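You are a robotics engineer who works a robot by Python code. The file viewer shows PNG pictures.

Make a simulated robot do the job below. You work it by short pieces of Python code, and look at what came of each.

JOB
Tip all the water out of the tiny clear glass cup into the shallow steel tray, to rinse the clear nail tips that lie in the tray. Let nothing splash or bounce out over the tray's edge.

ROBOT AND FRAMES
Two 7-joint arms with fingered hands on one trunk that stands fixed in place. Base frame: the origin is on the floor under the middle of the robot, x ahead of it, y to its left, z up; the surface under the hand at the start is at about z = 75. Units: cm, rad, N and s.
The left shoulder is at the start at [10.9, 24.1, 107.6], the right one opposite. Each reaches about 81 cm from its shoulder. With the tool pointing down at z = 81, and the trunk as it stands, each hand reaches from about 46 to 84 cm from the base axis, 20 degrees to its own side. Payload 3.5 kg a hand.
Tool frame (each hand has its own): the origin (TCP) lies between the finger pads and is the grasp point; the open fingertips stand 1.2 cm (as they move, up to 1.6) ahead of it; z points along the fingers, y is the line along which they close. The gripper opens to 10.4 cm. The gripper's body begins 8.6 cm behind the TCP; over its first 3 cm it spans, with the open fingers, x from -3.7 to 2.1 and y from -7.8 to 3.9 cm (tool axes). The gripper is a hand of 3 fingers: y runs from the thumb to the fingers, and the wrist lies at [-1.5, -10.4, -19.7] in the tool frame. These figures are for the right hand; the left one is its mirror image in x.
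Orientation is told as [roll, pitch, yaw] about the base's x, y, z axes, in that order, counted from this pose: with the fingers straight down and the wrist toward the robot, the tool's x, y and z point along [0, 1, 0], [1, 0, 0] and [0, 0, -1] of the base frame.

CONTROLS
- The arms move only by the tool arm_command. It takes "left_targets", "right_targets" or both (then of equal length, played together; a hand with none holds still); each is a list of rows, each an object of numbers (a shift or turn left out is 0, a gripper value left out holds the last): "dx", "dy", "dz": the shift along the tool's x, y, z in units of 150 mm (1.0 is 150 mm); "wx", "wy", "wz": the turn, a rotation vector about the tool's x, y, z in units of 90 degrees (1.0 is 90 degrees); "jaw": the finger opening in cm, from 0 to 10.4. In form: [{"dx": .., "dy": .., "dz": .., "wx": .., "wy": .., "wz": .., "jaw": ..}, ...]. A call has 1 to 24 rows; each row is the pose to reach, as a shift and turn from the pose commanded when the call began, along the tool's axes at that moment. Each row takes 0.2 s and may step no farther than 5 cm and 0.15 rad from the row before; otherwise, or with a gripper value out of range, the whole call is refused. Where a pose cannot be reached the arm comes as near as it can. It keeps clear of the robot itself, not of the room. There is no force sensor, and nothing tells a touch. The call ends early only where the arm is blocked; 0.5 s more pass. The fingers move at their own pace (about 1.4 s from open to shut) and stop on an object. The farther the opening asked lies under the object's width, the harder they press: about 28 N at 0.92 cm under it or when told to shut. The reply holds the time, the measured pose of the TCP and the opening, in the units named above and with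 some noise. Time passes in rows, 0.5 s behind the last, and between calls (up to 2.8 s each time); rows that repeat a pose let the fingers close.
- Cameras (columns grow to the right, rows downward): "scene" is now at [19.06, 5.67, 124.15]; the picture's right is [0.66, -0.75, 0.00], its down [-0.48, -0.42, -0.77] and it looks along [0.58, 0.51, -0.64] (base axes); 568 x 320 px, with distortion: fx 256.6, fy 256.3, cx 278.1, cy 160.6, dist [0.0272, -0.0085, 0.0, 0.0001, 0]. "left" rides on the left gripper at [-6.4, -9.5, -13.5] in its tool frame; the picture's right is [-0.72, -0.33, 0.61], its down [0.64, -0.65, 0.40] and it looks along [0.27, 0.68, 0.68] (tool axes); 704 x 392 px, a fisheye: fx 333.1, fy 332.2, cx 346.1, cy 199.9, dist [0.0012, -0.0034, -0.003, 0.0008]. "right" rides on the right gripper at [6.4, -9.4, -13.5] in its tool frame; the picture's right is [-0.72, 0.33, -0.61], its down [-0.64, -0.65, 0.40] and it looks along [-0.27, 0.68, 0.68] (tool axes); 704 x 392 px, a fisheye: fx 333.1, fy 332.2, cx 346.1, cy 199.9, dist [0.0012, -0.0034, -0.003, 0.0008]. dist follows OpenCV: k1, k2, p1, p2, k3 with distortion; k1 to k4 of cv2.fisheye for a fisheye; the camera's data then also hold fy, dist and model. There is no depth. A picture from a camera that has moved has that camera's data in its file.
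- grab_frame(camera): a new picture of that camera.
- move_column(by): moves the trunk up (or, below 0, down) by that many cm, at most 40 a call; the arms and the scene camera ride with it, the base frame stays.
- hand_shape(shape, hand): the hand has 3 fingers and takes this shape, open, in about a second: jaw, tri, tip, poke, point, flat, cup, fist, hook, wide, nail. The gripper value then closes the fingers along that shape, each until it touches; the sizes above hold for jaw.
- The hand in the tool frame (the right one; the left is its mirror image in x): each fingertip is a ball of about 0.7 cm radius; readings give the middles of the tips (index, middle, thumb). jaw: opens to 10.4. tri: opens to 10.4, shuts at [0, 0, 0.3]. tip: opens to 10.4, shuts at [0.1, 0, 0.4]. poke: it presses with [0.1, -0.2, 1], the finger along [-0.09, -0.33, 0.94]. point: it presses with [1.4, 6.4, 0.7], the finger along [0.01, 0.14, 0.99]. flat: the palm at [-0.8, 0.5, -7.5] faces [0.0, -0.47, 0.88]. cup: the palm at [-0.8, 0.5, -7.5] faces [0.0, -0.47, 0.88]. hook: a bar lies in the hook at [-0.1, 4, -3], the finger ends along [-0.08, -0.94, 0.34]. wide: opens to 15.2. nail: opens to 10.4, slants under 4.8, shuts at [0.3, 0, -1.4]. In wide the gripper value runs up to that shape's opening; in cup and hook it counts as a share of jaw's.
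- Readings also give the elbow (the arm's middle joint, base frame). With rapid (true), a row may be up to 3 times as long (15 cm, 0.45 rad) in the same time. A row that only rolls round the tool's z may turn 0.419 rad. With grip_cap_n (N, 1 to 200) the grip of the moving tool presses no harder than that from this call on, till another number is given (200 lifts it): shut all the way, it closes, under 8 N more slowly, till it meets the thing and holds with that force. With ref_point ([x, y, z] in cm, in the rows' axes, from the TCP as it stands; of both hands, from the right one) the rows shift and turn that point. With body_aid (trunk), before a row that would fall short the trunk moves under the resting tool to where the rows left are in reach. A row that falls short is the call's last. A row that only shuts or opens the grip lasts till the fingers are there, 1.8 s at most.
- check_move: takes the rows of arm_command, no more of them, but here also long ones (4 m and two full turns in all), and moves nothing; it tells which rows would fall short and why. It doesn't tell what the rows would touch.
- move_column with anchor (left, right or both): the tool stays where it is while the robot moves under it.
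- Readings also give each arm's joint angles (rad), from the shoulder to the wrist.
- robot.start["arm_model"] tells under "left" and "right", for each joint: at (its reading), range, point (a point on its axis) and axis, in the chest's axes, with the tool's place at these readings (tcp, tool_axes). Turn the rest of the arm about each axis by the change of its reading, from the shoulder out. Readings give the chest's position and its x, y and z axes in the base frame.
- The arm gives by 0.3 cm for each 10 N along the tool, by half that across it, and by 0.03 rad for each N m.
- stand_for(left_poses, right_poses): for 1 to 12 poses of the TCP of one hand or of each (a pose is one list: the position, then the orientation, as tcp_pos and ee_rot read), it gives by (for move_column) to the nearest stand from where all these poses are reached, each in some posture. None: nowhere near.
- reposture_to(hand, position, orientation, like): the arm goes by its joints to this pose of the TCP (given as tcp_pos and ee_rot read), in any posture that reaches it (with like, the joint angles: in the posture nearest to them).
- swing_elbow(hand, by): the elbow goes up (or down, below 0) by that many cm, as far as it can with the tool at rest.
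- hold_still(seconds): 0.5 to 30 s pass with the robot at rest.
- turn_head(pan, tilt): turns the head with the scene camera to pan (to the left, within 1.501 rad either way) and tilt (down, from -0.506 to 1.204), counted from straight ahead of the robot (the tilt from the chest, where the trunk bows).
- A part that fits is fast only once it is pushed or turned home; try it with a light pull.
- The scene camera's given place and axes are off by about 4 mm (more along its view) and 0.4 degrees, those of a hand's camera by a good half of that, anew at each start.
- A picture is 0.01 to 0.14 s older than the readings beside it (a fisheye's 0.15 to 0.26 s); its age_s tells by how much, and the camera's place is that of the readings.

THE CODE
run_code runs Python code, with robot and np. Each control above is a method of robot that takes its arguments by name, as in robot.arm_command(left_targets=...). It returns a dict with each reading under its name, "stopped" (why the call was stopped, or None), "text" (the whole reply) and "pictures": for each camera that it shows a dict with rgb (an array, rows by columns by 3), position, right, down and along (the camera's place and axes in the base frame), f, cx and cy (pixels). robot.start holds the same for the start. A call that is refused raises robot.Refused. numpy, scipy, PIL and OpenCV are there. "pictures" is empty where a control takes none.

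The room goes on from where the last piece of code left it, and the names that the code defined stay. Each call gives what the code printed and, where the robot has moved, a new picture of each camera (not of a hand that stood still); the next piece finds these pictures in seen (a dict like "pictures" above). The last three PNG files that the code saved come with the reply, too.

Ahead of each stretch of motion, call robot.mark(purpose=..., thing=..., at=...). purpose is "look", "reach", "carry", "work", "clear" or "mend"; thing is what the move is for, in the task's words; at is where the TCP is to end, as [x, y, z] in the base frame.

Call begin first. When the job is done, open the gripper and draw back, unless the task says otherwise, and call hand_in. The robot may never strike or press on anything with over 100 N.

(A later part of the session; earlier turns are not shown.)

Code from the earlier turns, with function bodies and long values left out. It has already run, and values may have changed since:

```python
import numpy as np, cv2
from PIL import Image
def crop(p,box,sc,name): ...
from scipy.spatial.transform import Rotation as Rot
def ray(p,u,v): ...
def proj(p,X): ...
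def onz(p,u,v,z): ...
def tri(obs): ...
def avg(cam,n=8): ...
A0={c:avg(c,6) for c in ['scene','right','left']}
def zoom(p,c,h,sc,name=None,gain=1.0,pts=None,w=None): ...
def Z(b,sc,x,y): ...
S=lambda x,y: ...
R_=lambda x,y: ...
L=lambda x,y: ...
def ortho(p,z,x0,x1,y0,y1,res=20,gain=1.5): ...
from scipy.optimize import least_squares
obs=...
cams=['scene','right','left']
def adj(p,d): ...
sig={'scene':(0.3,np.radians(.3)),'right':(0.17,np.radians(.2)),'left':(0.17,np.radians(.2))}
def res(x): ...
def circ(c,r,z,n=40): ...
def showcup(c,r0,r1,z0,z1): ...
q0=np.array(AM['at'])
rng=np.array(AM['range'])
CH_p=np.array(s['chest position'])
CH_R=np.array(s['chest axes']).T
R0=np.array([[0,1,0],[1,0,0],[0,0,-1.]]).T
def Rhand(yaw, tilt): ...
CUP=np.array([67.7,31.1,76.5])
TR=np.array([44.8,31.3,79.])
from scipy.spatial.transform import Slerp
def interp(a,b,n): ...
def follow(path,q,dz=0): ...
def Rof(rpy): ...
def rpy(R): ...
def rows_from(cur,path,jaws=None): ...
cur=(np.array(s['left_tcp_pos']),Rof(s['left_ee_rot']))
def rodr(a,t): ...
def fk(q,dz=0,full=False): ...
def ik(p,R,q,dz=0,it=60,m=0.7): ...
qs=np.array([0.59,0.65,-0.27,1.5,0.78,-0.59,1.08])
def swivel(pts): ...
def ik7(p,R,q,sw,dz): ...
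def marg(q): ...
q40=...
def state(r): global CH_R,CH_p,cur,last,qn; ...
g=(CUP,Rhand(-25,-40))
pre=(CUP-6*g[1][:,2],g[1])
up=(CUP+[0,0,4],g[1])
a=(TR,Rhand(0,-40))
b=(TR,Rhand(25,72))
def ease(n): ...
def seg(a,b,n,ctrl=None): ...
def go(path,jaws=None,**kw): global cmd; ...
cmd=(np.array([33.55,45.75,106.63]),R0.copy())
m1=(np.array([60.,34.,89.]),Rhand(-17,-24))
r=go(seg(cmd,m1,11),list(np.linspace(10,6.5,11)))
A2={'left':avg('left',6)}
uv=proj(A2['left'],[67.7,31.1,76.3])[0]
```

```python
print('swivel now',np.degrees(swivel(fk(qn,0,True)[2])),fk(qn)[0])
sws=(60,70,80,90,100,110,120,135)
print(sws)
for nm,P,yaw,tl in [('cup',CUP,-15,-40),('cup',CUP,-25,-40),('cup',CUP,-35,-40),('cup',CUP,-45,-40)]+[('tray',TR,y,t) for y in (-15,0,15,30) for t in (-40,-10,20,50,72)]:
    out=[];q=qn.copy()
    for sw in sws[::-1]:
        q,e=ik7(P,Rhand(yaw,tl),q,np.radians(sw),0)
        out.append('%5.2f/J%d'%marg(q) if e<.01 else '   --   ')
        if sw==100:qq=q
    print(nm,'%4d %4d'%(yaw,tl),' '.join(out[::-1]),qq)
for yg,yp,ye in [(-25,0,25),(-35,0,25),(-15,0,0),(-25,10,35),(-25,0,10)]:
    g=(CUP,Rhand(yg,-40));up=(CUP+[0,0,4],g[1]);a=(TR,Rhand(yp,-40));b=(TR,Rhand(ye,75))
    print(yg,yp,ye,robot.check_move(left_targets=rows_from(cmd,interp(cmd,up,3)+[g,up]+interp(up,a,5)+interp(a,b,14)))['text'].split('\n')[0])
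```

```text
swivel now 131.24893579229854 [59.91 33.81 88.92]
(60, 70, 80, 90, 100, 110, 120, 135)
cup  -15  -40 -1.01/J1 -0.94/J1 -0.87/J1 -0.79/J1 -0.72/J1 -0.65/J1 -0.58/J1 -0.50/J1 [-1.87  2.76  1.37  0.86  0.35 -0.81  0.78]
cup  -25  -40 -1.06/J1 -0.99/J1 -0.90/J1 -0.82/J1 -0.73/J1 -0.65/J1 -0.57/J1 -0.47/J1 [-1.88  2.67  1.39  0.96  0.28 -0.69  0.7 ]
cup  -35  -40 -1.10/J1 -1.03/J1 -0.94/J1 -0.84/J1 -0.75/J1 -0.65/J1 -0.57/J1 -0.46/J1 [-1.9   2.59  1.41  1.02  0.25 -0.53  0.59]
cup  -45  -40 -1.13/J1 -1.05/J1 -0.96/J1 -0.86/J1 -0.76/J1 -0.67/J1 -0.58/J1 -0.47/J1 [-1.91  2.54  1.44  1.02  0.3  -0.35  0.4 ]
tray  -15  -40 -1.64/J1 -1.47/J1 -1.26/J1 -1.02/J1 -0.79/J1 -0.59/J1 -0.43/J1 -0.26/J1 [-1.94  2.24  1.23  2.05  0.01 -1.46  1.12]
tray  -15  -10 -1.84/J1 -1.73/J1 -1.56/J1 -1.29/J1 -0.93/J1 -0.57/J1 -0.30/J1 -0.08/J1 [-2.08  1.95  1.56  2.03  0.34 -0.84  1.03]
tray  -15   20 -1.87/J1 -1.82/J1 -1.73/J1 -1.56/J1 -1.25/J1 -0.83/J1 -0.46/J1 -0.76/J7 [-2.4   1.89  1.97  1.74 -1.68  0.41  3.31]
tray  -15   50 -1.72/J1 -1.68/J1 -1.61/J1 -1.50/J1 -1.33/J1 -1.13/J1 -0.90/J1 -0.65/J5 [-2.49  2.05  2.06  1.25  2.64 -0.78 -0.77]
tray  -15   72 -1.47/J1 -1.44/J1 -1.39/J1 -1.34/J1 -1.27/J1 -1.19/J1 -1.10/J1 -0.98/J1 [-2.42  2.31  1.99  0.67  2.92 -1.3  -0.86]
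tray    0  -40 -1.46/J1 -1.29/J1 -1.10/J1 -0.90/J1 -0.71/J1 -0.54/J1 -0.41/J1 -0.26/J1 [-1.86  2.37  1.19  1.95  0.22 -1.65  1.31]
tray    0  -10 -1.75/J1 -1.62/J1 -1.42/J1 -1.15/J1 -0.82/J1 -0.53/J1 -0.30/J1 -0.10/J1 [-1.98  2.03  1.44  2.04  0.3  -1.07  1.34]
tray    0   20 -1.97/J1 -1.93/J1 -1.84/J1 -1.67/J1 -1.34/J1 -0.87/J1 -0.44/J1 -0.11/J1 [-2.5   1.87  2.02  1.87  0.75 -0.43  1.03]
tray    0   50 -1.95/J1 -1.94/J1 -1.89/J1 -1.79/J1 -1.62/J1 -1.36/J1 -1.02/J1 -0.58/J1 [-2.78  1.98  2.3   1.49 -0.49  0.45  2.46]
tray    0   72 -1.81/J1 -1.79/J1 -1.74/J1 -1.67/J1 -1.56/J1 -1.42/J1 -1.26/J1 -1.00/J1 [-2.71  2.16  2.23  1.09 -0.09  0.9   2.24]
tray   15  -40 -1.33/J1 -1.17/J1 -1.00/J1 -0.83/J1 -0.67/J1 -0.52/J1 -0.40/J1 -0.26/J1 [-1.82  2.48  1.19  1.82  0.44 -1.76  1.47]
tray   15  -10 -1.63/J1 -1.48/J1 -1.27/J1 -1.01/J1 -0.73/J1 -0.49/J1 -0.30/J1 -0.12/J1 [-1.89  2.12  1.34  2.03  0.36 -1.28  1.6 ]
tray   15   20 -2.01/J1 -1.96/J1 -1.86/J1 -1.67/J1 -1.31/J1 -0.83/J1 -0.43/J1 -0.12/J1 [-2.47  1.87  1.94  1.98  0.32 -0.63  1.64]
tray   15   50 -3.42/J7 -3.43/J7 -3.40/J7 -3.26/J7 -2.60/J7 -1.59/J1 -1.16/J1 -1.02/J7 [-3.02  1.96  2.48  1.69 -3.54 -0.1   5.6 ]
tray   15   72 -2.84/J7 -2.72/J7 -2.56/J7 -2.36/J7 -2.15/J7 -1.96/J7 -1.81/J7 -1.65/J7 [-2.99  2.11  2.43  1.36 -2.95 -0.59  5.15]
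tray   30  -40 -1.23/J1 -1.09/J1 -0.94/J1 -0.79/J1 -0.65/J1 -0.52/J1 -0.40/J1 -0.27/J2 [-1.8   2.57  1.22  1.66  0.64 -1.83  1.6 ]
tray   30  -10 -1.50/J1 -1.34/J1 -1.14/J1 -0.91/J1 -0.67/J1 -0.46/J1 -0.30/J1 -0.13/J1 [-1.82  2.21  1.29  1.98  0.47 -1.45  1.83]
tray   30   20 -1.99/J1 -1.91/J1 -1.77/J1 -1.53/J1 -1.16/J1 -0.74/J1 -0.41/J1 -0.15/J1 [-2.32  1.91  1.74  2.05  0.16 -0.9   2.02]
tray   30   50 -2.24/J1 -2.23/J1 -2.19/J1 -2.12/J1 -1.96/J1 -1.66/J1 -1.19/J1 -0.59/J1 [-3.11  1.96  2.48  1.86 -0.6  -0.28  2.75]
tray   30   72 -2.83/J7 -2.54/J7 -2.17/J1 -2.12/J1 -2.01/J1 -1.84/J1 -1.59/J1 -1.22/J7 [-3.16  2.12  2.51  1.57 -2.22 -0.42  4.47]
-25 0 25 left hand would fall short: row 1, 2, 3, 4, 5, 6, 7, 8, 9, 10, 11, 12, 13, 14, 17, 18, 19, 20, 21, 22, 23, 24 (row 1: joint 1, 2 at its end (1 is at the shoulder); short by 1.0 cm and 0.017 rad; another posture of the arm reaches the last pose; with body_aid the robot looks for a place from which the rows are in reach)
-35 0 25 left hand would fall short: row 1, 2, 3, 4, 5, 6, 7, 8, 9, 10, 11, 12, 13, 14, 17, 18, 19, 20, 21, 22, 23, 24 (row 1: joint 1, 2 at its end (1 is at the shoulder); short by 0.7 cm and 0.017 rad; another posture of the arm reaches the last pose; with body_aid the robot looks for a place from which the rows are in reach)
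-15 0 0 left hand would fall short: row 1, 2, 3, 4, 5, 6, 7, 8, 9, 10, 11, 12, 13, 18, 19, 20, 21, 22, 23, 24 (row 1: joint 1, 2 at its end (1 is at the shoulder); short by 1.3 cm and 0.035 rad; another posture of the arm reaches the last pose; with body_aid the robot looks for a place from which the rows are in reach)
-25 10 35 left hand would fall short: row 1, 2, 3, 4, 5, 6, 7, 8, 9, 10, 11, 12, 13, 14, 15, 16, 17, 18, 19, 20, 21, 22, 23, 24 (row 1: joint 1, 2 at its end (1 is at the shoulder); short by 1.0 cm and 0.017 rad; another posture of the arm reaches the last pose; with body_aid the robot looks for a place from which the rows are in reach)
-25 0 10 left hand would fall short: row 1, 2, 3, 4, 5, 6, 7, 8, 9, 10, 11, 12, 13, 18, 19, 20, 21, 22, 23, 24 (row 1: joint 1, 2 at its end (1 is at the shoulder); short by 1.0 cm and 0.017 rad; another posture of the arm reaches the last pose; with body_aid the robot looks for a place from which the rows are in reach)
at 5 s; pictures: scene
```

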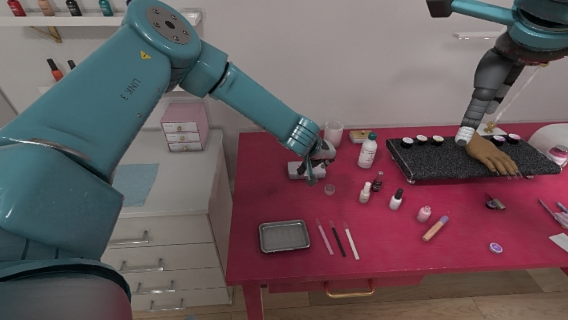

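```python
def sim(qa,qb,n=10):
    for t in np.linspace(0,1,n+1):
        p,R,pts,_=fk(qa+(qb-qa)*t,0,True)
        print('  %.1f'%t,'tcp',p,'cam',p+R@[-6.8,-10.5,-14.5],'wrist',pts[5],'elbow',pts[3])
for P,yaw,tl,sw in [(np.array([64.,31,86]),-25,-35,50),(np.array([64.,31,86]),-25,-35,75),(np.array([60.,34,89]),-17,-24,70)]:
    q,e=ik7(P,Rhand(yaw,tl),np.array([0.7,0.5,-0.5,1.4,0.2,-1.,0.]),np.radians(sw),0)
    print(P,yaw,tl,sw,q,e);sim(qn,q)
```

```text
[64. 31. 86.] -25 -35 50 [ 0.82  0.55 -0.69  1.48  0.21 -1.11 -0.03] 0.0003524324222865971
  0.0 tcp [59.91 33.81 88.92] cam [46.41 25.3  99.49] wrist [ 48.08  30.55 107.61] elbow [ 30.02  42.36 125.43]
  0.1 tcp [59.86 47.31 95.2 ] cam [ 46.88  35.48 102.83] wrist [ 47.02  39.52 111.77] elbow [ 25.05  46.72 127.54]
  0.2 tcp [56.22 58.45 99.17] cam [ 44.83  44.13 104.81] wrist [ 44.    47.16 114.11] elbow [ 19.64  50.2  127.56]
  0.3 tcp [50.9  66.4  99.81] cam [ 41.45  50.46 104.65] wrist [ 40.18  52.91 114.06] elbow [ 14.62  52.65 125.47]
  0.4 tcp [45.95 70.67 97.19] cam [ 38.17  53.93 102.29] wrist [ 36.85  56.31 111.72] elbow [ 10.78  53.95 121.61]
  0.5 tcp [43.04 71.15 92.3 ] cam [36.19 54.35 98.44] wrist [ 35.11  57.11 107.8 ] elbow [  8.71  54.06 116.55]
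  0.6 tcp [43.12 68.03 86.71] cam [36.18 51.85 94.24] wrist [ 35.55  55.25 103.43] elbow [  8.73  52.98 111.1 ]
  0.7 tcp [46.23 61.79 82.15] cam [38.16 46.81 90.95] wrist [38.14 50.84 99.89] elbow [ 10.85  50.74 106.08]
  0.8 tcp [51.63 53.05 80.05] cam [41.54 39.84 89.55] wrist [42.23 44.21 98.31] elbow [ 14.72  47.44 102.29]
  0.9 tcp [58.05 42.55 81.28] cam [45.36 31.63 90.57] wrist [46.71 35.83 99.34] elbow [ 19.74  43.23 100.3 ]
  1.0 tcp [64.   31.   86.01] cam [48.61 22.85 93.98] wrist [ 50.28  26.28 103.03] elbow [ 25.13  38.28 100.43]
[64. 31. 86.] -25 -35 75 [ 1.1   0.72 -1.19  1.48  0.36 -1.02  0.3 ] 1.1372712227242233e-05
  0.0 tcp [59.91 33.81 88.92] cam [46.41 25.3  99.49] wrist [ 48.08  30.55 107.61] elbow [ 30.02  42.36 125.43]
  0.1 tcp [59.48 47.94 95.25] cam [ 46.83  35.81 102.97] wrist [ 46.9   39.89 111.9 ] elbow [ 25.09  46.47 128.15]
  0.2 tcp [55.29 59.36 99.12] cam [ 44.59  44.63 105.06] wrist [ 43.62  47.81 114.3 ] elbow [ 19.68  49.82 128.66]
  0.3 tcp [49.53 67.16 99.37] cam [ 41.05  50.88 104.82] wrist [ 39.54  53.64 114.12] elbow [ 14.71  52.28 126.95]
  0.4 tcp [44.5  70.9  96.18] cam [ 37.8   54.02 102.26] wrist [ 36.16  56.9  111.5 ] elbow [ 11.02  53.75 123.4 ]
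  0.5 tcp [41.96 70.58 90.83] cam [36.1  53.92 98.23] wrist [ 34.62  57.35 107.3 ] elbow [  9.25  54.17 118.68]
  0.6 tcp [42.68 66.63 85.16] cam [36.52 50.83 94.05] wrist [ 35.47  55.02 102.87] elbow [  9.7   53.53 113.67]
  0.7 tcp [46.4  59.78 80.97] cam [38.82 45.35 91.02] wrist [38.47 50.19 99.55] elbow [ 12.29  51.89 109.29]
  0.8 tcp [52.08 50.95 79.5 ] cam [42.22 38.28 89.95] wrist [42.73 43.34 98.34] elbow [ 16.59  49.31 106.35]
  0.9 tcp [58.36 41.07 81.26] cam [45.75 30.51 91.05] wrist [47.05 35.13 99.61] elbow [ 21.88  45.92 105.4 ]
  1.0 tcp [64. 31. 86.] cam [48.61 22.85 93.98] wrist [ 50.28  26.28 103.02] elbow [ 27.32  41.86 106.65]
[60. 34. 89.] -17 -24 70 [ 1.    0.85 -0.96  1.65  0.54 -1.15  0.31] 0.00026095592560011484
  0.0 tcp [59.91 33.81 88.92] cam [46.41 25.3  99.49] wrist [ 48.08  30.55 107.61] elbow [ 30.02  42.36 125.43]
  0.1 tcp [59.53 46.33 95.07] cam [ 46.82  34.47 103.11] wrist [ 47.02  38.7  111.96] elbow [ 25.45  46.16 128.17]
  0.2 tcp [56.04 56.53 99.16] cam [ 45.07  42.2  105.59] wrist [ 44.23  45.66 114.73] elbow [ 20.41  49.33 128.96]
  0.3 tcp [ 51.11  63.72 100.26] cam [ 42.19  47.85 106.2 ] wrist [ 40.73  50.95 115.4 ] elbow [ 15.65  51.76 127.79]
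  0.4 tcp [46.56 67.53 98.42] cam [ 39.37  51.01 104.9 ] wrist [ 37.66  54.21 114.02] elbow [ 11.89  53.38 124.91]
  0.5 tcp [43.85 67.91 94.55] cam [ 37.66  51.52 102.27] wrist [ 35.95  55.24 111.19] elbow [  9.7   54.12 120.83]
  0.6 tcp [43.73 65.1  90.04] cam [37.57 49.5  99.28] wrist [ 36.13  53.97 107.89] elbow [  9.42  53.97 116.25]
  0.7 tcp [46.15 59.61 86.39] cam [39.04 45.3  96.96] wrist [ 38.14  50.55 105.2 ] elbow [ 11.08  52.95 111.93]
  0.8 tcp [50.39 52.09 84.71] cam [41.54 39.48 96.09] wrist [ 41.43  45.24 104.03] elbow [ 14.44  51.08 108.59]
  0.9 tcp [55.37 43.31 85.6 ] cam [44.26 32.65 96.98] wrist [ 45.08  38.46 104.85] elbow [ 19.01  48.46 106.81]
  1.0 tcp [60.   34.   89.01] cam [46.42 25.49 99.48] wrist [ 48.07  30.7  107.63] elbow [ 24.12  45.16 106.91]
at 5 s; pictures: none, as the robot has not moved
```

```python
P=np.array([63.,32.,89.]);Rm=Rhand(-25,-32)
q,e=ik7(P,Rm,np.array([0.7,0.5,-0.5,1.4,0.2,-1.,0.]),np.radians(45),0);print(q,e)
robot.mark(purpose="mend",thing="tiny clear glass cup",at=[float(v) for v in P])
try:
    r=robot.reposture_to(hand='left',position=[float(v) for v in P],orientation=[float(v) for v in rpy(Rm)],like=[float(v) for v in q])
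    print(r['text']);state(r);cmd=(P,Rm)
except robot.Refused as ex: print('refused',ex)
```

```text
[ 0.79  0.56 -0.55  1.57  0.29 -1.2  -0.13] 0.0005355412629661771
clock: 9.3
left_tcp_pos: [63.01, 31.92, 88.98]
left_ee_rot: [0.56, 0.001, -0.436]
left_grip_width: 6.57
left_shape: jaw
left_fingertips: [[-0.57, 4.03, 0.41], [1.11, 4.01, 0.32], [-0.03, -4.01, 0.34]]
left_joint angles: [0.777, 0.557, -0.543, 1.569, 0.278, -1.204, -0.134]
left_elbow: [24.61, 38.66, 100.25]
right_tcp_pos: [54.95, 5.69, 117.72]
right_ee_rot: [0.0, 0.001, 0.0]
right_grip_width: 10.36
right_shape: jaw
right_fingertips: [[0.66, 5.8, 0.32], [-1.08, 5.89, 0.36], [0.04, -5.94, 0.19]]
right_joint angles: [2.149, 0.003, -1.58, 1.255, -1.759, 1.501, -1.883]
right_elbow: [34.09, -21.44, 132.85]
trunk travel left (down, up): [-29.5, 45.9]
chest position: [4.73, -0.02, 120.1]
chest axes: [[0.9913, -0.0001, -0.1319], [0.0001, 1.0, 0.0], [0.1319, 0.0, 0.9913]]
head pan, tilt: [0.716, 0.689]
at 9 s; pictures: scene, left
```

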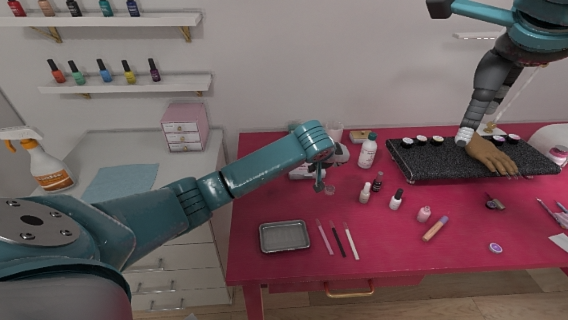

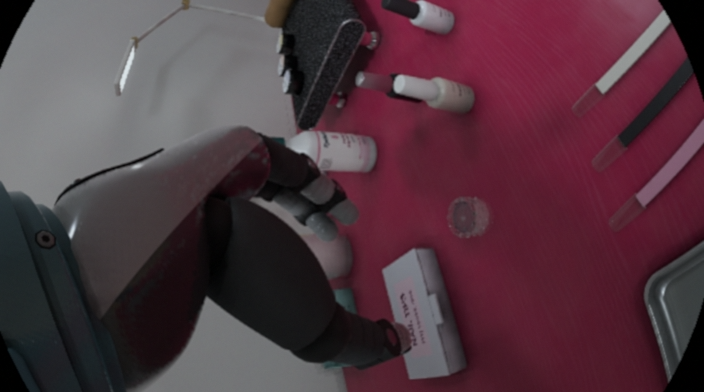

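```python
A3={'left':avg('left',6)}
for yg,yp,ye in [(-25,0,25),(-25,10,30)]:
    g=(CUP,Rhand(yg,-40));up=(CUP+[0,0,4],g[1]);a=(TR,Rhand(yp,-40));b=(TR,Rhand(ye,75))
    print(yg,yp,ye,robot.check_move(left_targets=rows_from(cmd,interp(cmd,up,3)+[g,up]+interp(up,a,5)+interp(a,b,14)))['text'].split('\n')[0])
Rg=Rhand(-25,-40)
pre=(CUP+[0,0,2.5]-2.0*Rg[:,2],Rg);print(pre[0])
robot.mark(purpose="reach",thing="tiny clear glass cup",at=[67.7,31.1,76.5])
r=go(seg(cmd,pre,6),[5.8]*6)
A4={'left':avg('left',8)}
pts=np.vstack([circ((67.7,31.1),1.55,75),circ((67.7,31.1),1.55,77.5)])
ims=[]
for A in (A3,A4):
    uv=proj(A['left'],[67.7,31.1,76.3])[0];print(uv)
    ims.append(zoom(A['left'],uv,38,10,gain=1.8,pts=pts))
Image.fromarray(np.hstack(ims)).save('a.png')
```

```text
-25 0 25 every row is in reach
-25 10 30 every row is in reach
[67.16 29.93 80.53]
stopped None t 11.1 tcp [67.15, 29.95, 80.49] err [-0.01  0.02 -0.04] [-0.08 -0.02 -0.04] grip 5.71 
 tips [[-0.57, 3.58, 0.41], [1.11, 3.58, 0.42], [0.04, -3.71, 0.37]] q [0.799, 0.36, -0.654, 1.171, -0.03, -0.909, -0.045] elbow [26.44, 33.14, 98.35] chest [4.71, -0.02, 120.11]
[467.05 214.04]
[414.58 265.18]
at 11 s; pictures: scene, left, a.png
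```

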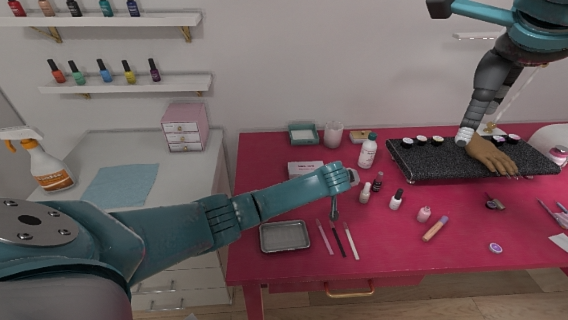

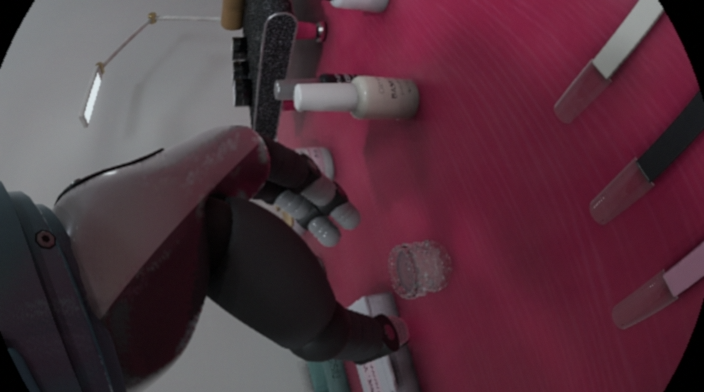

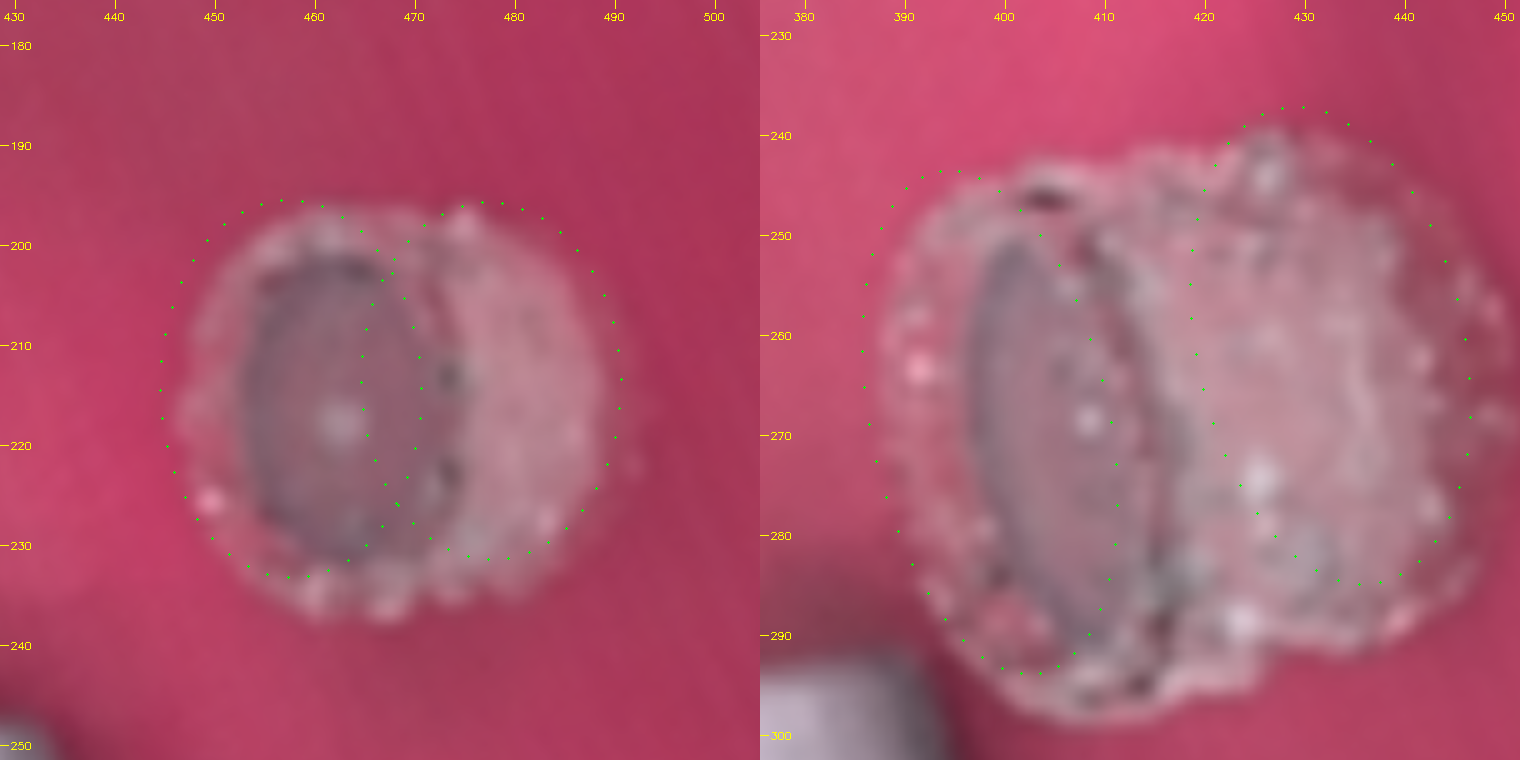

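```python
def sph(c,r,p,n=30):
    d=c-p['position'];d/=np.linalg.norm(d);u=np.cross(d,[0,0,1.]);u/=np.linalg.norm(u);v=np.cross(d,u)
    t=np.linspace(0,2*np.pi,n,endpoint=False);return c+r*(np.cos(t)[:,None]*u+np.sin(t)[:,None]*v)
p=A4['left']
tips=[cur[0]+cur[1]@np.array(t) for t in last['left_fingertips']]
zoom(p,(375,270),100,5,'a.png',gain=1.8,pts=np.vstack([sph(t,.7,p) for t in tips]))
Image.fromarray(np.hstack([ortho(A['left'],75.1,48,66,12,32,25,1.8) for A in (A2,A3,A4)])).save('b.png')
ims=[zoom(A2['left'],(600,150),90,3,gain=1.8),zoom(A3['left'],(615,150),90,3,gain=1.8),zoom(A4['left'],(615,190),150,1.8,gain=1.8,w=90)]
Image.fromarray(np.hstack(ims)).save('c.png')
```

```text
at 11 s; pictures: a.png, b.png, c.png
```

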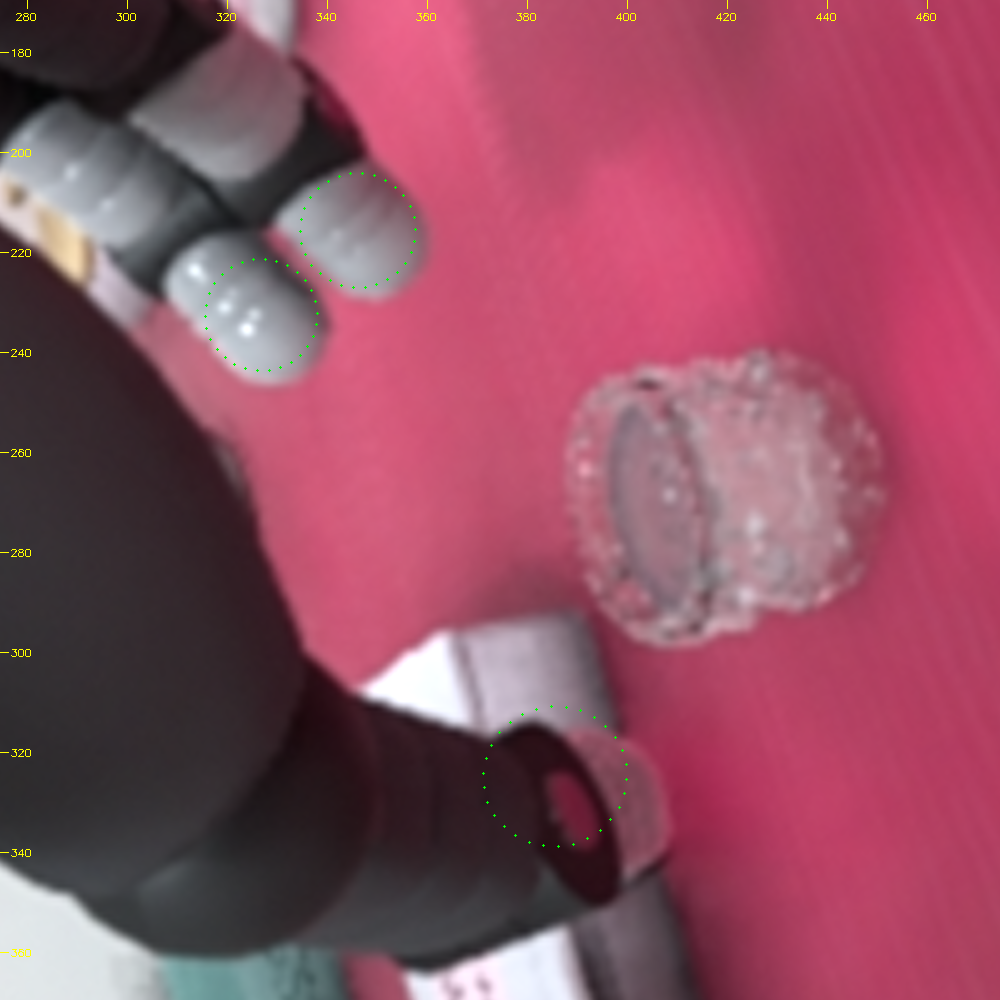

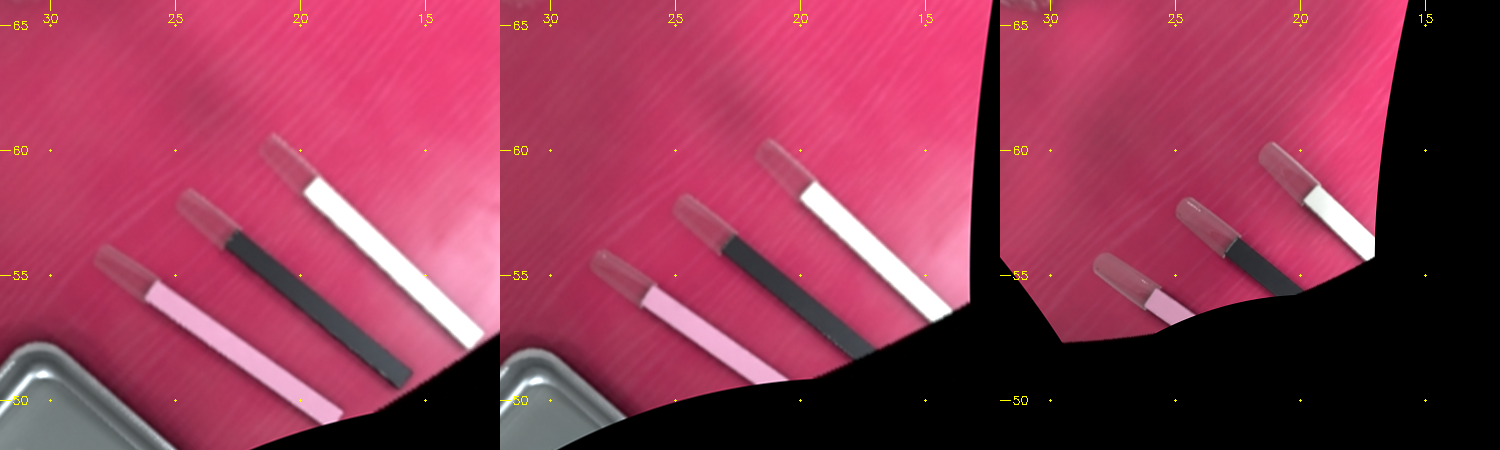

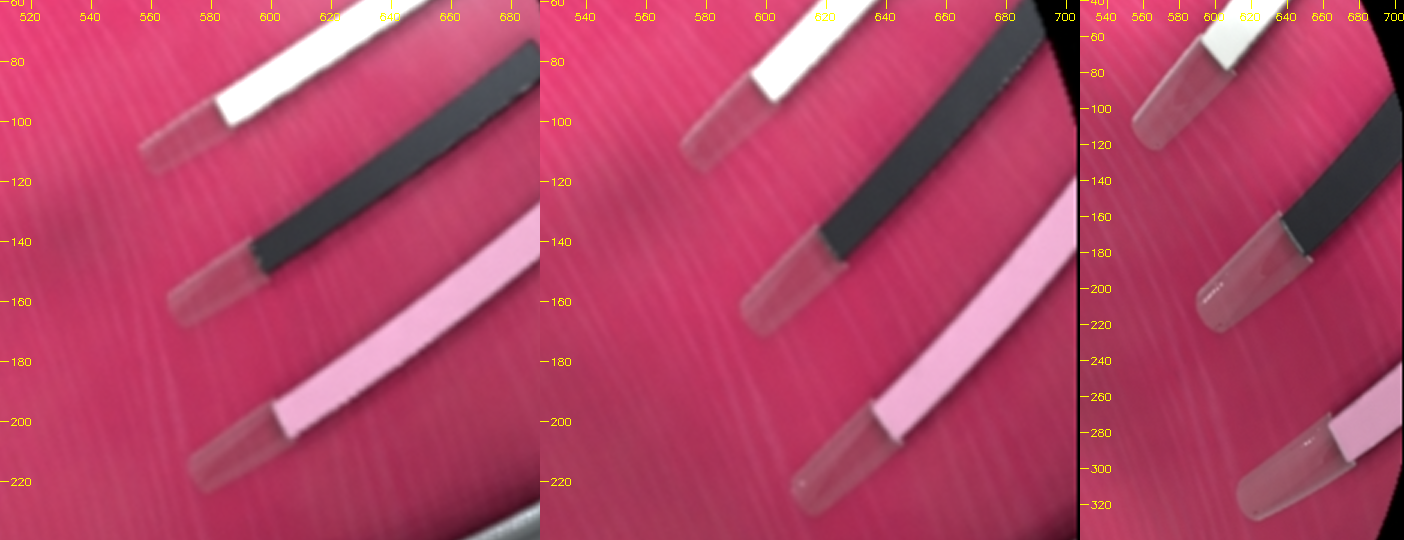

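```python
views={'s0':A0['scene'],'r0':A0['right'],'l0':A0['left'],'l2':A2['left'],'l3':A3['left'],'l4':A4['left']}
key={id(A0['scene']):'s0',id(A0['right']):'r0',id(A0['left']):'l0'}
O={n:[(key[id(p)],u,v) for p,u,v in o] for n,o in obs.items()}
O['white_top']+=[('l2',584,96.7),('l3',598.7,89),('l4',599.8,68.7)]
O['black_top']+=[('l2',595.3,145),('l3',621.3,141.7),('l4',643.7,172)]
O['pink_top']+=[('l2',603.3,199.7),('l3',640,200.3),('l4',669.2,284.2)]
O['water']=[('s0',324.6,167.1),('r0',118.7,133.8),('l0',447.5,109),('l2',439.8,189),('l3',463.2,216.3),('l4',406,271.5)]
nm=list(O)
def madj(p,d):
    B=np.stack([p['right'],p['down'],p['along']],1);return adj(p,np.r_[B@d[:3],B@d[3:]])
def camsof(x):
    C={}
    for k,p in views.items():
        i='srl'.index(k[0]);C[k]=madj(p,x[6*i:6*i+6])
    for j,k in enumerate(['l0','l2','l3','l4']): C[k]=adj(C[k],x[18+6*j:24+6*j])
    return C
def res(x):
    C=camsof(x);r=[]
    for i,c in enumerate(cams): r+=list(x[6*i:6*i+3]/sig[c][0])+list(x[6*i+3:6*i+6]/sig[c][1])
    for j in range(4): r+=list(x[18+6*j:21+6*j]/0.04)+list(x[21+6*j:24+6*j]/0.0015)
    for j,n in enumerate(nm):
        X=x[42+3*j:45+3*j]
        for k,u,v in O[n]: r+=list((proj(C[k],X)[0]-[u,v])/0.6)
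    r+=list((proj(C['l4'],tips[0])[0]-[347.3,216.3])/1.5)+list((proj(C['l4'],tips[1])[0]-[327.7,233.8])/1.5)
    return np.array(r)
x0=np.concatenate([np.zeros(42)]+[tri([(views[k],u,v) for k,u,v in O[n]])[0] for n in nm])
so=least_squares(res,x0,loss='soft_l1');print(so.cost);print((so.x[:18].reshape(3,6)*[1,1,1,57.3,57.3,57.3]))
for j,n in enumerate(nm): print(n,so.x[42+3*j:45+3*j])
CC=camsof(so.x);ML=so.x[12:18].copy()
w=so.x[-3:]
def show(c,r0,r1,z0,z1,rw,zw):
    pts=np.vstack([circ(c,r0,z0,60),circ(c,r1,z1,60),circ(c,rw,zw,30)])
    ims=[zoom(CC[k],proj(CC[k],[c[0],c[1],76.2])[0],h,500/(2*h),gain=1.8,pts=pts) for k,h in [('l2',25),('l3',25),('l4',50)]]
    ims2=[zoom(CC[k],proj(CC[k],[c[0],c[1],76.2])[0],h,500/(2*h),gain=1.8,pts=pts) for k,h in [('s0',10),('r0',25),('l0',25)]]
    Image.fromarray(np.vstack([np.hstack(ims),np.hstack(ims2)])).save('a.png')
show(w,1.62,1.65,75.0,77.6,1.3,w[2])
```

```text
14.722789128870795
[[-0.05  0.18 -0.01 -0.23 -0.14 -0.02]
 [-0.03 -0.01 -0.06 -0.06 -0.07  0.18]
 [-0.06 -0.01  0.77  0.    0.1  -0.09]]
white_end [52.7  13.22 75.1 ]
black_end [51.2  16.03 74.92]
pink_end [49.52 18.74 75.11]
white_top [59.01 19.81 75.  ]
pink_top [54.86 26.13 75.  ]
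black_top [56.87 22.98 75.1 ]
b1top [72.02 21.47 82.26]
b2top [79.24 20.77 81.94]
boxBR [77.47 40.51 77.42]
boxBL [68.36 49.07 77.74]
boxFR [72.89 35.92 77.3 ]
label [71.3  43.23 77.26]
water [67.61 31.1  77.22]
at 11 s; pictures: a.png
```

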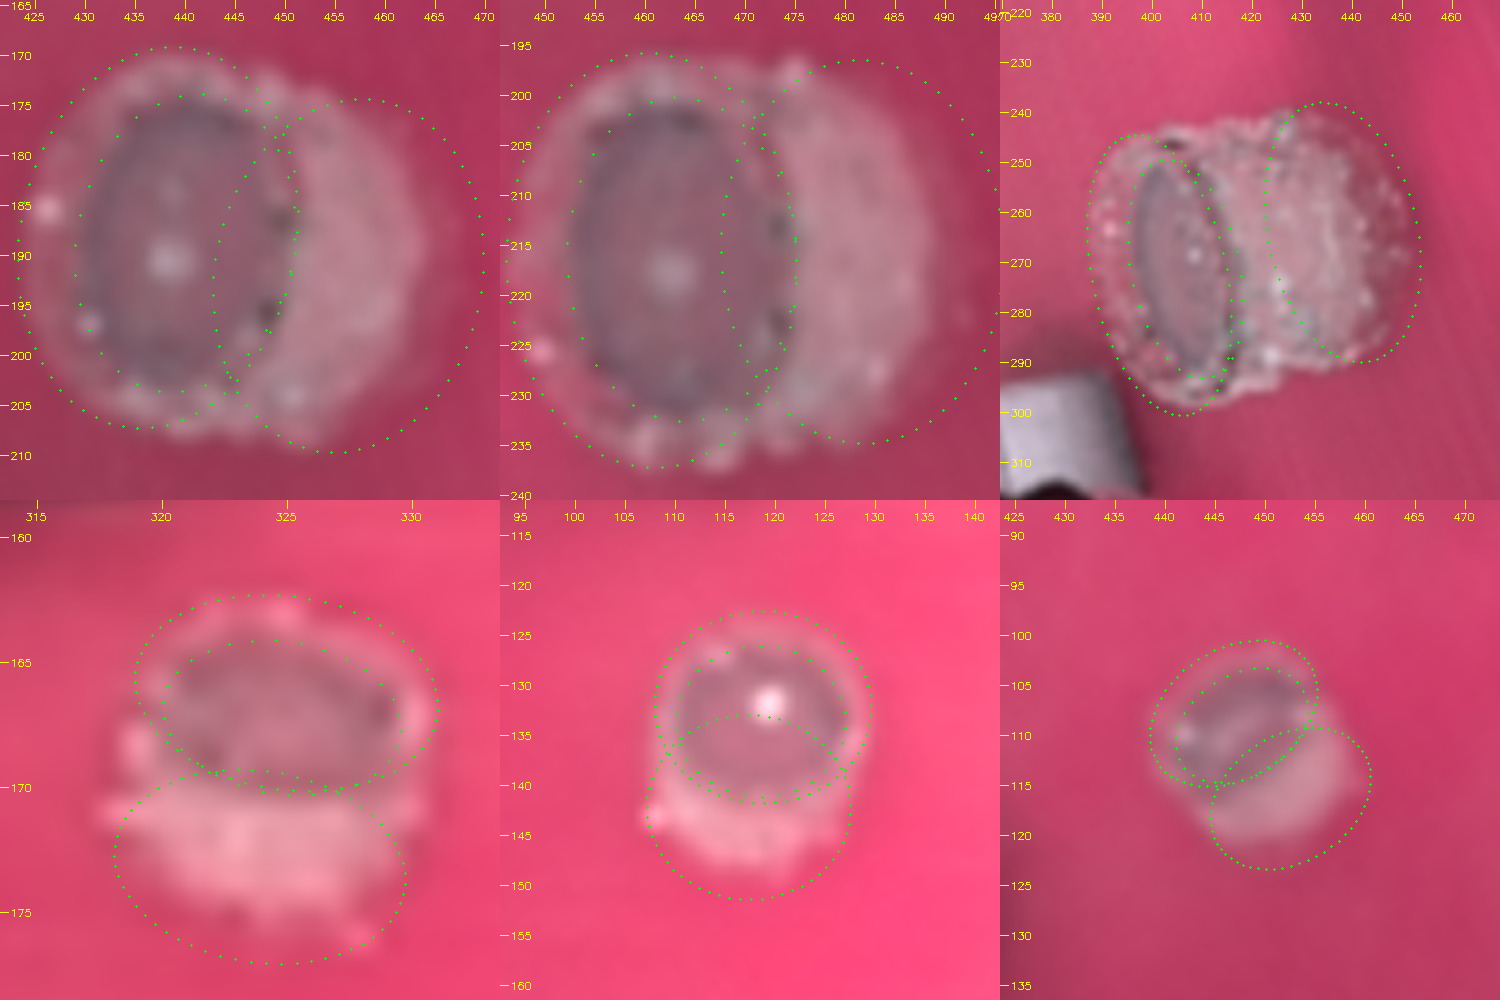

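```python
cupc=np.array([67.6,31.1,75.0]);CH=2.55;CR=1.6
yaw=np.radians(-25);pout=np.array([-np.sin(yaw),np.cos(yaw),0]);yt=Rg[:,1]
G=cupc-0.365*pout-0.04*yt;G[2]=76.72;print(G)
robot.mark(purpose="reach",thing="tiny clear glass cup",at=[float(v) for v in G])
r=go(seg(cmd,(G,Rg),5),[5.5,5.2,4.9,4.7,4.6])
A5=madj(avg('left',6),ML)
tips=[cur[0]+cur[1]@np.array(t) for t in last['left_fingertips']];print(np.array(tips))
zoom(A5,(365,270),80,6,'a.png',gain=1.9,pts=np.vstack([sph(t,.7,A5) for t in tips]+[circ(cupc,CR,75.03),circ(cupc,CR,77.55)]))
```

```text
[67.41 30.79 76.72]
stopped None t 12.4 tcp [67.35, 30.71, 76.73] err [-0.06 -0.08  0.01] [-0.13 -0.13 -0.04] grip 4.61 
 tips [[-0.64, 3.04, 0.4], [1.13, 3.08, 0.37], [0.01, -3.06, 0.34]] q [0.798, 0.325, -0.658, 1.011, -0.073, -0.77, -0.014] elbow [26.57, 31.87, 98.26] chest [4.71, -0.01, 120.11]
[[70.01 29.21 76.02]
 [70.61 30.41 77.18]
 [64.67 32.21 76.47]]
at 12 s; pictures: scene, left, a.png
```

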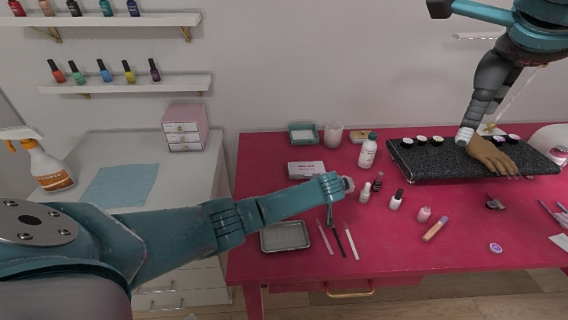

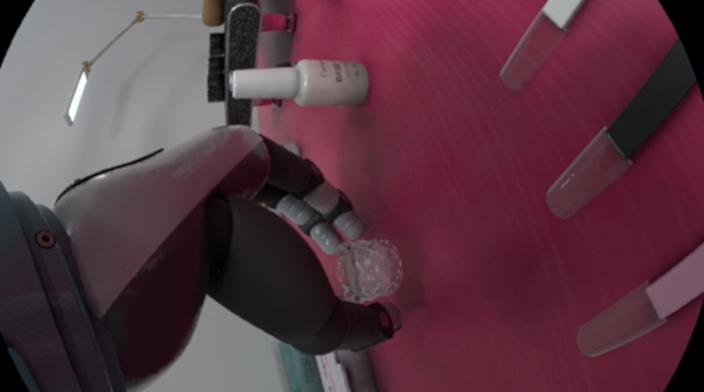

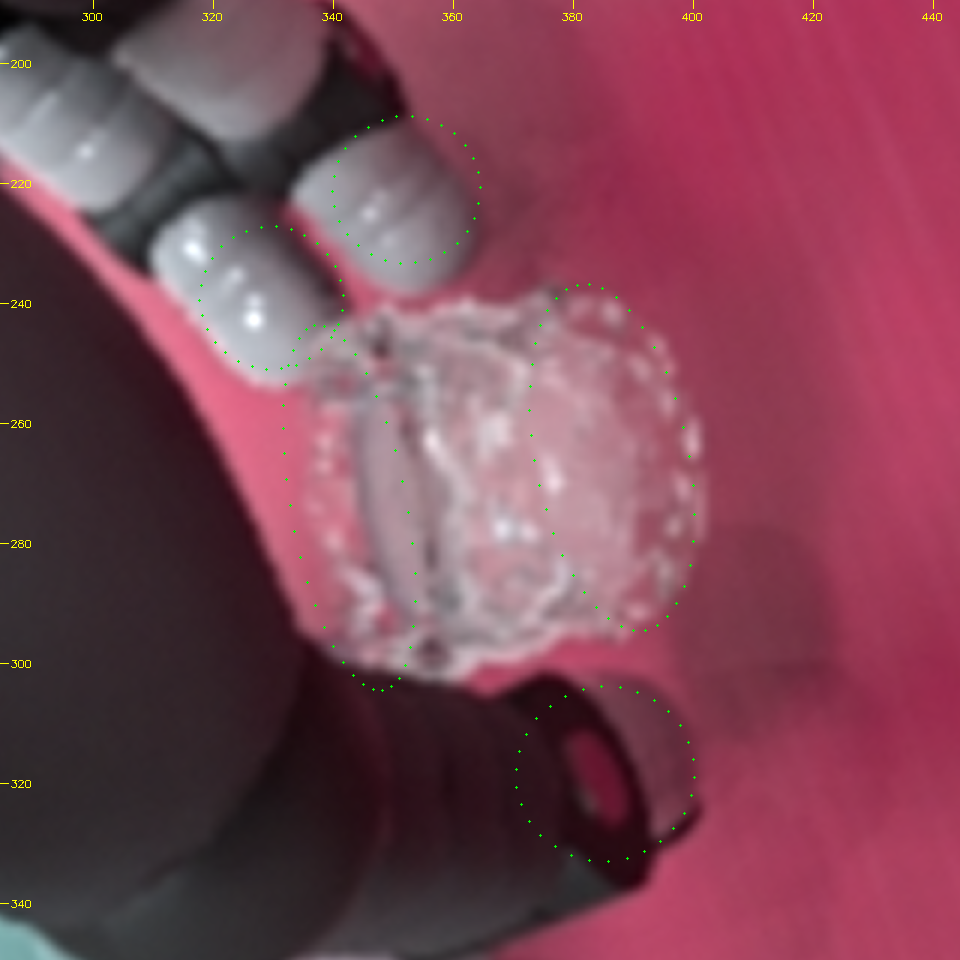

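```python
G=G+[0.03,0.04,-0.13]
robot.mark(purpose="reach",thing="tiny clear glass cup",at=[float(v) for v in G])
r=go([(G,Rg)]*5,[4.2,3.8,3.4,3.0,1.5],grip_cap_n=8)
A6=madj(avg('left',6),ML)
tips=[cur[0]+cur[1]@np.array(t) for t in last['left_fingertips']];print(np.array(tips))
zoom(A6,(365,270),80,6,'a.png',gain=1.9,pts=np.vstack([sph(t,.7,A6) for t in tips]+[circ(cupc,CR,74.97),circ(cupc,CR,77.42)]))
print(r['text'])
```

```text
stopped None t 14.5 tcp [67.38, 30.68, 76.67] err [-0.06 -0.15  0.08] [-0.13 -0.13 -0.04] grip 2.87 
 tips [[-0.6, 2.09, 0.42], [1.14, 2.24, 0.16], [0.0, -2.12, 0.26]] q [0.799, 0.323, -0.658, 1.002, -0.075, -0.763, -0.014] elbow [26.55, 32.1, 98.13] chest [4.7, -0.02, 120.11]
[[69.19 29.62 75.97]
 [69.82 30.62 77.29]
 [65.53 31.73 76.46]]
clock: 14.5
left_tcp_pos: [67.38, 30.68, 76.67]
left_ee_rot: [0.697, -0.003, -0.437]
left_grip_width: 2.87
left_shape: jaw
left_fingertips: [[-0.6, 2.09, 0.42], [1.14, 2.24, 0.16], [0.0, -2.12, 0.26]]
left_joint angles: [0.799, 0.323, -0.658, 1.002, -0.075, -0.763, -0.014]
left_elbow: [26.55, 32.1, 98.13]
right_tcp_pos: [54.93, 5.69, 117.74]
right_ee_rot: [0.0, 0.001, 0.0]
right_grip_width: 10.36
right_shape: jaw
right_fingertips: [[0.66, 5.8, 0.32], [-1.08, 5.89, 0.36], [0.04, -5.94, 0.19]]
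right_joint angles: [2.149, 0.003, -1.58, 1.255, -1.759, 1.501, -1.883]
right_elbow: [34.09, -21.44, 132.85]
left joints allow a turn about the tool's z of: [0.873, -1.047]
trunk travel left (down, up): [-29.5, 45.9]
chest position: [4.7, -0.02, 120.11]
chest axes: [[0.9913, 0.0, -0.1316], [0.0, 1.0, 0.0], [0.1316, 0.0, 0.9913]]
head pan, tilt: [0.716, 0.689]
at 15 s; pictures: scene, left, a.png
```

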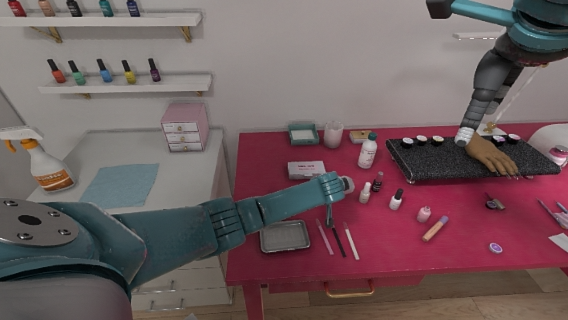

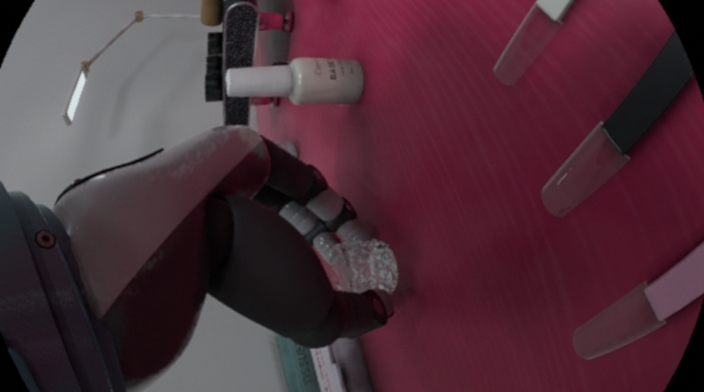

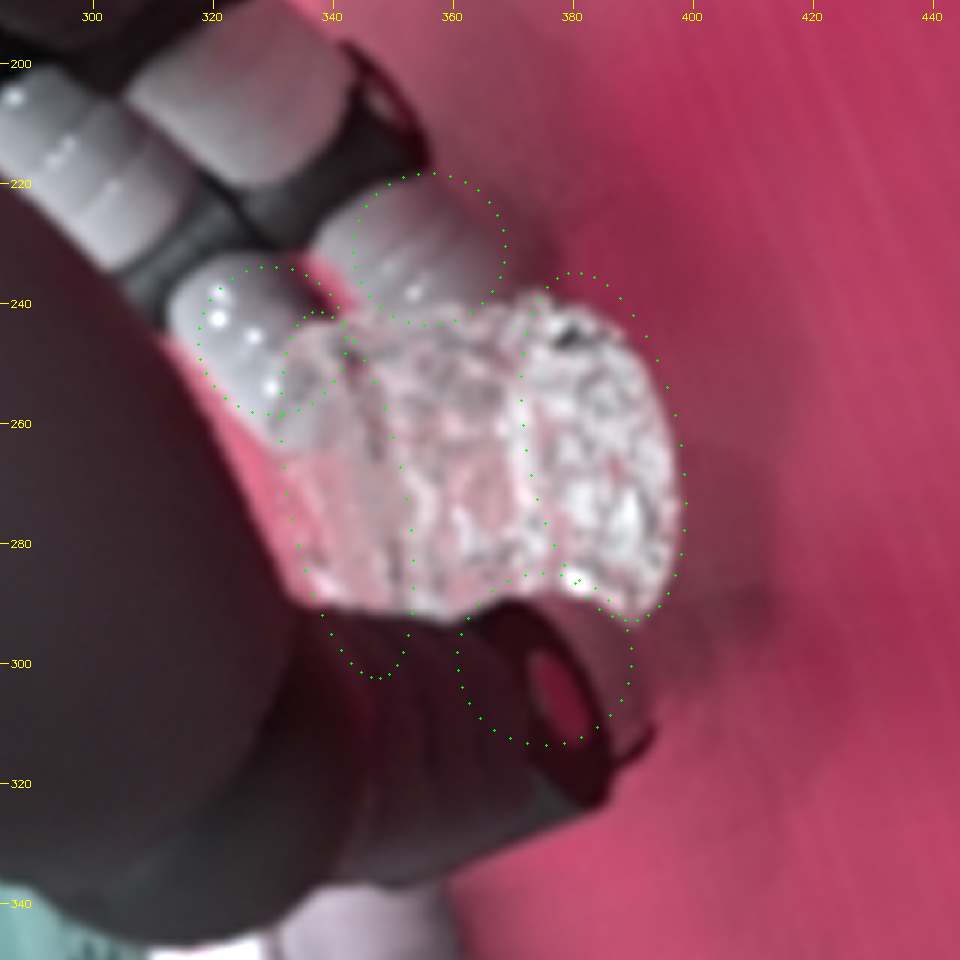

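```python
Image.fromarray(np.hstack([zoom(A5,(367,270),42,9,gain=1.8),zoom(A6,(365,268),42,9,gain=1.6)])).save('a.png')
AR=madj(avg('right',6),so.x[6:12])
uv=proj(AR,[67.6,31.1,76.3])[0]
zoom(AR,uv,40,10,'b.png',gain=1.5,pts=np.vstack([circ(cupc,CR,74.97),circ(cupc,CR,77.42)]))
def rrect(c,ang,a,b,rad,z,n=25):
    pts=[]
    for sx,sy,t0 in [(1,1,0),(-1,1,90),(-1,-1,180),(1,-1,270)]:
        for t in np.radians(np.linspace(t0,t0+90,6)): pts.append([sx*(a-rad)+rad*np.cos(t),sy*(b-rad)+rad*np.sin(t)])
    pts=np.array(pts+[pts[0]]);d=np.r_[0,np.cumsum(np.linalg.norm(np.diff(pts,axis=0),axis=1))]
    ss=np.linspace(0,d[-1],4*n);pts=np.stack([np.interp(ss,d,pts[:,i]) for i in (0,1)],1)
    Rz=np.array([[np.cos(ang),-np.sin(ang)],[np.sin(ang),np.cos(ang)]])
    return np.c_[pts@Rz.T+c,np.full(len(pts),z)]
edge={'s0':[(260,204.1),(280,201.8),(240.7,215),(241,228),(255,237.3),(275,235),(290,233.2),(296.3,212),(298.7,221)],
      'l0':[(525,153.5),(545,151.2),(502.8,175),(501.2,200),(500,222),(520,237.8),(545,237.8),(561.5,175),(563,205),(563.5,222)]}
def tres(x):
    r=[]
    for k,es in edge.items():
        for u,v in es:
            X=onz(CC[k],u,v,x[5])[:2]-x[:2];c,s_=np.cos(x[2]),np.sin(x[2]);a=abs(X@[c,s_])-x[3];b=abs(X@[-s_,c])-x[4];r.append(max(a,b))
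    return r
T=least_squares(tres,[45,31.3,np.radians(138),6.5,4.5,76.3]).x;print(T,np.degrees(T[2]),np.round(tres(T),2))
tp=rrect(T[:2],T[2],T[3],T[4],1.3,T[5])
Image.fromarray(np.hstack([zoom(CC['s0'],(270,220),40,6,gain=1.6,pts=tp),zoom(CC['l0'],(532,196),60,4,gain=2,pts=tp),zoom(CC['l2'],(644,300),80,3,gain=2,pts=tp)])).save('c.png')
```

```text
[45.19 31.36  2.43  6.52  4.53 76.28] 139.1557958126576 [ 0.02  0.06 -0.11 -0.08 -0.05 -0.01 -0.   -0.02  0.02 -0.02  0.01 -0.08  0.01 -0.01  0.06  0.13 -0.03  0.02  0.06]
at 15 s; pictures: a.png, b.png, c.png
```

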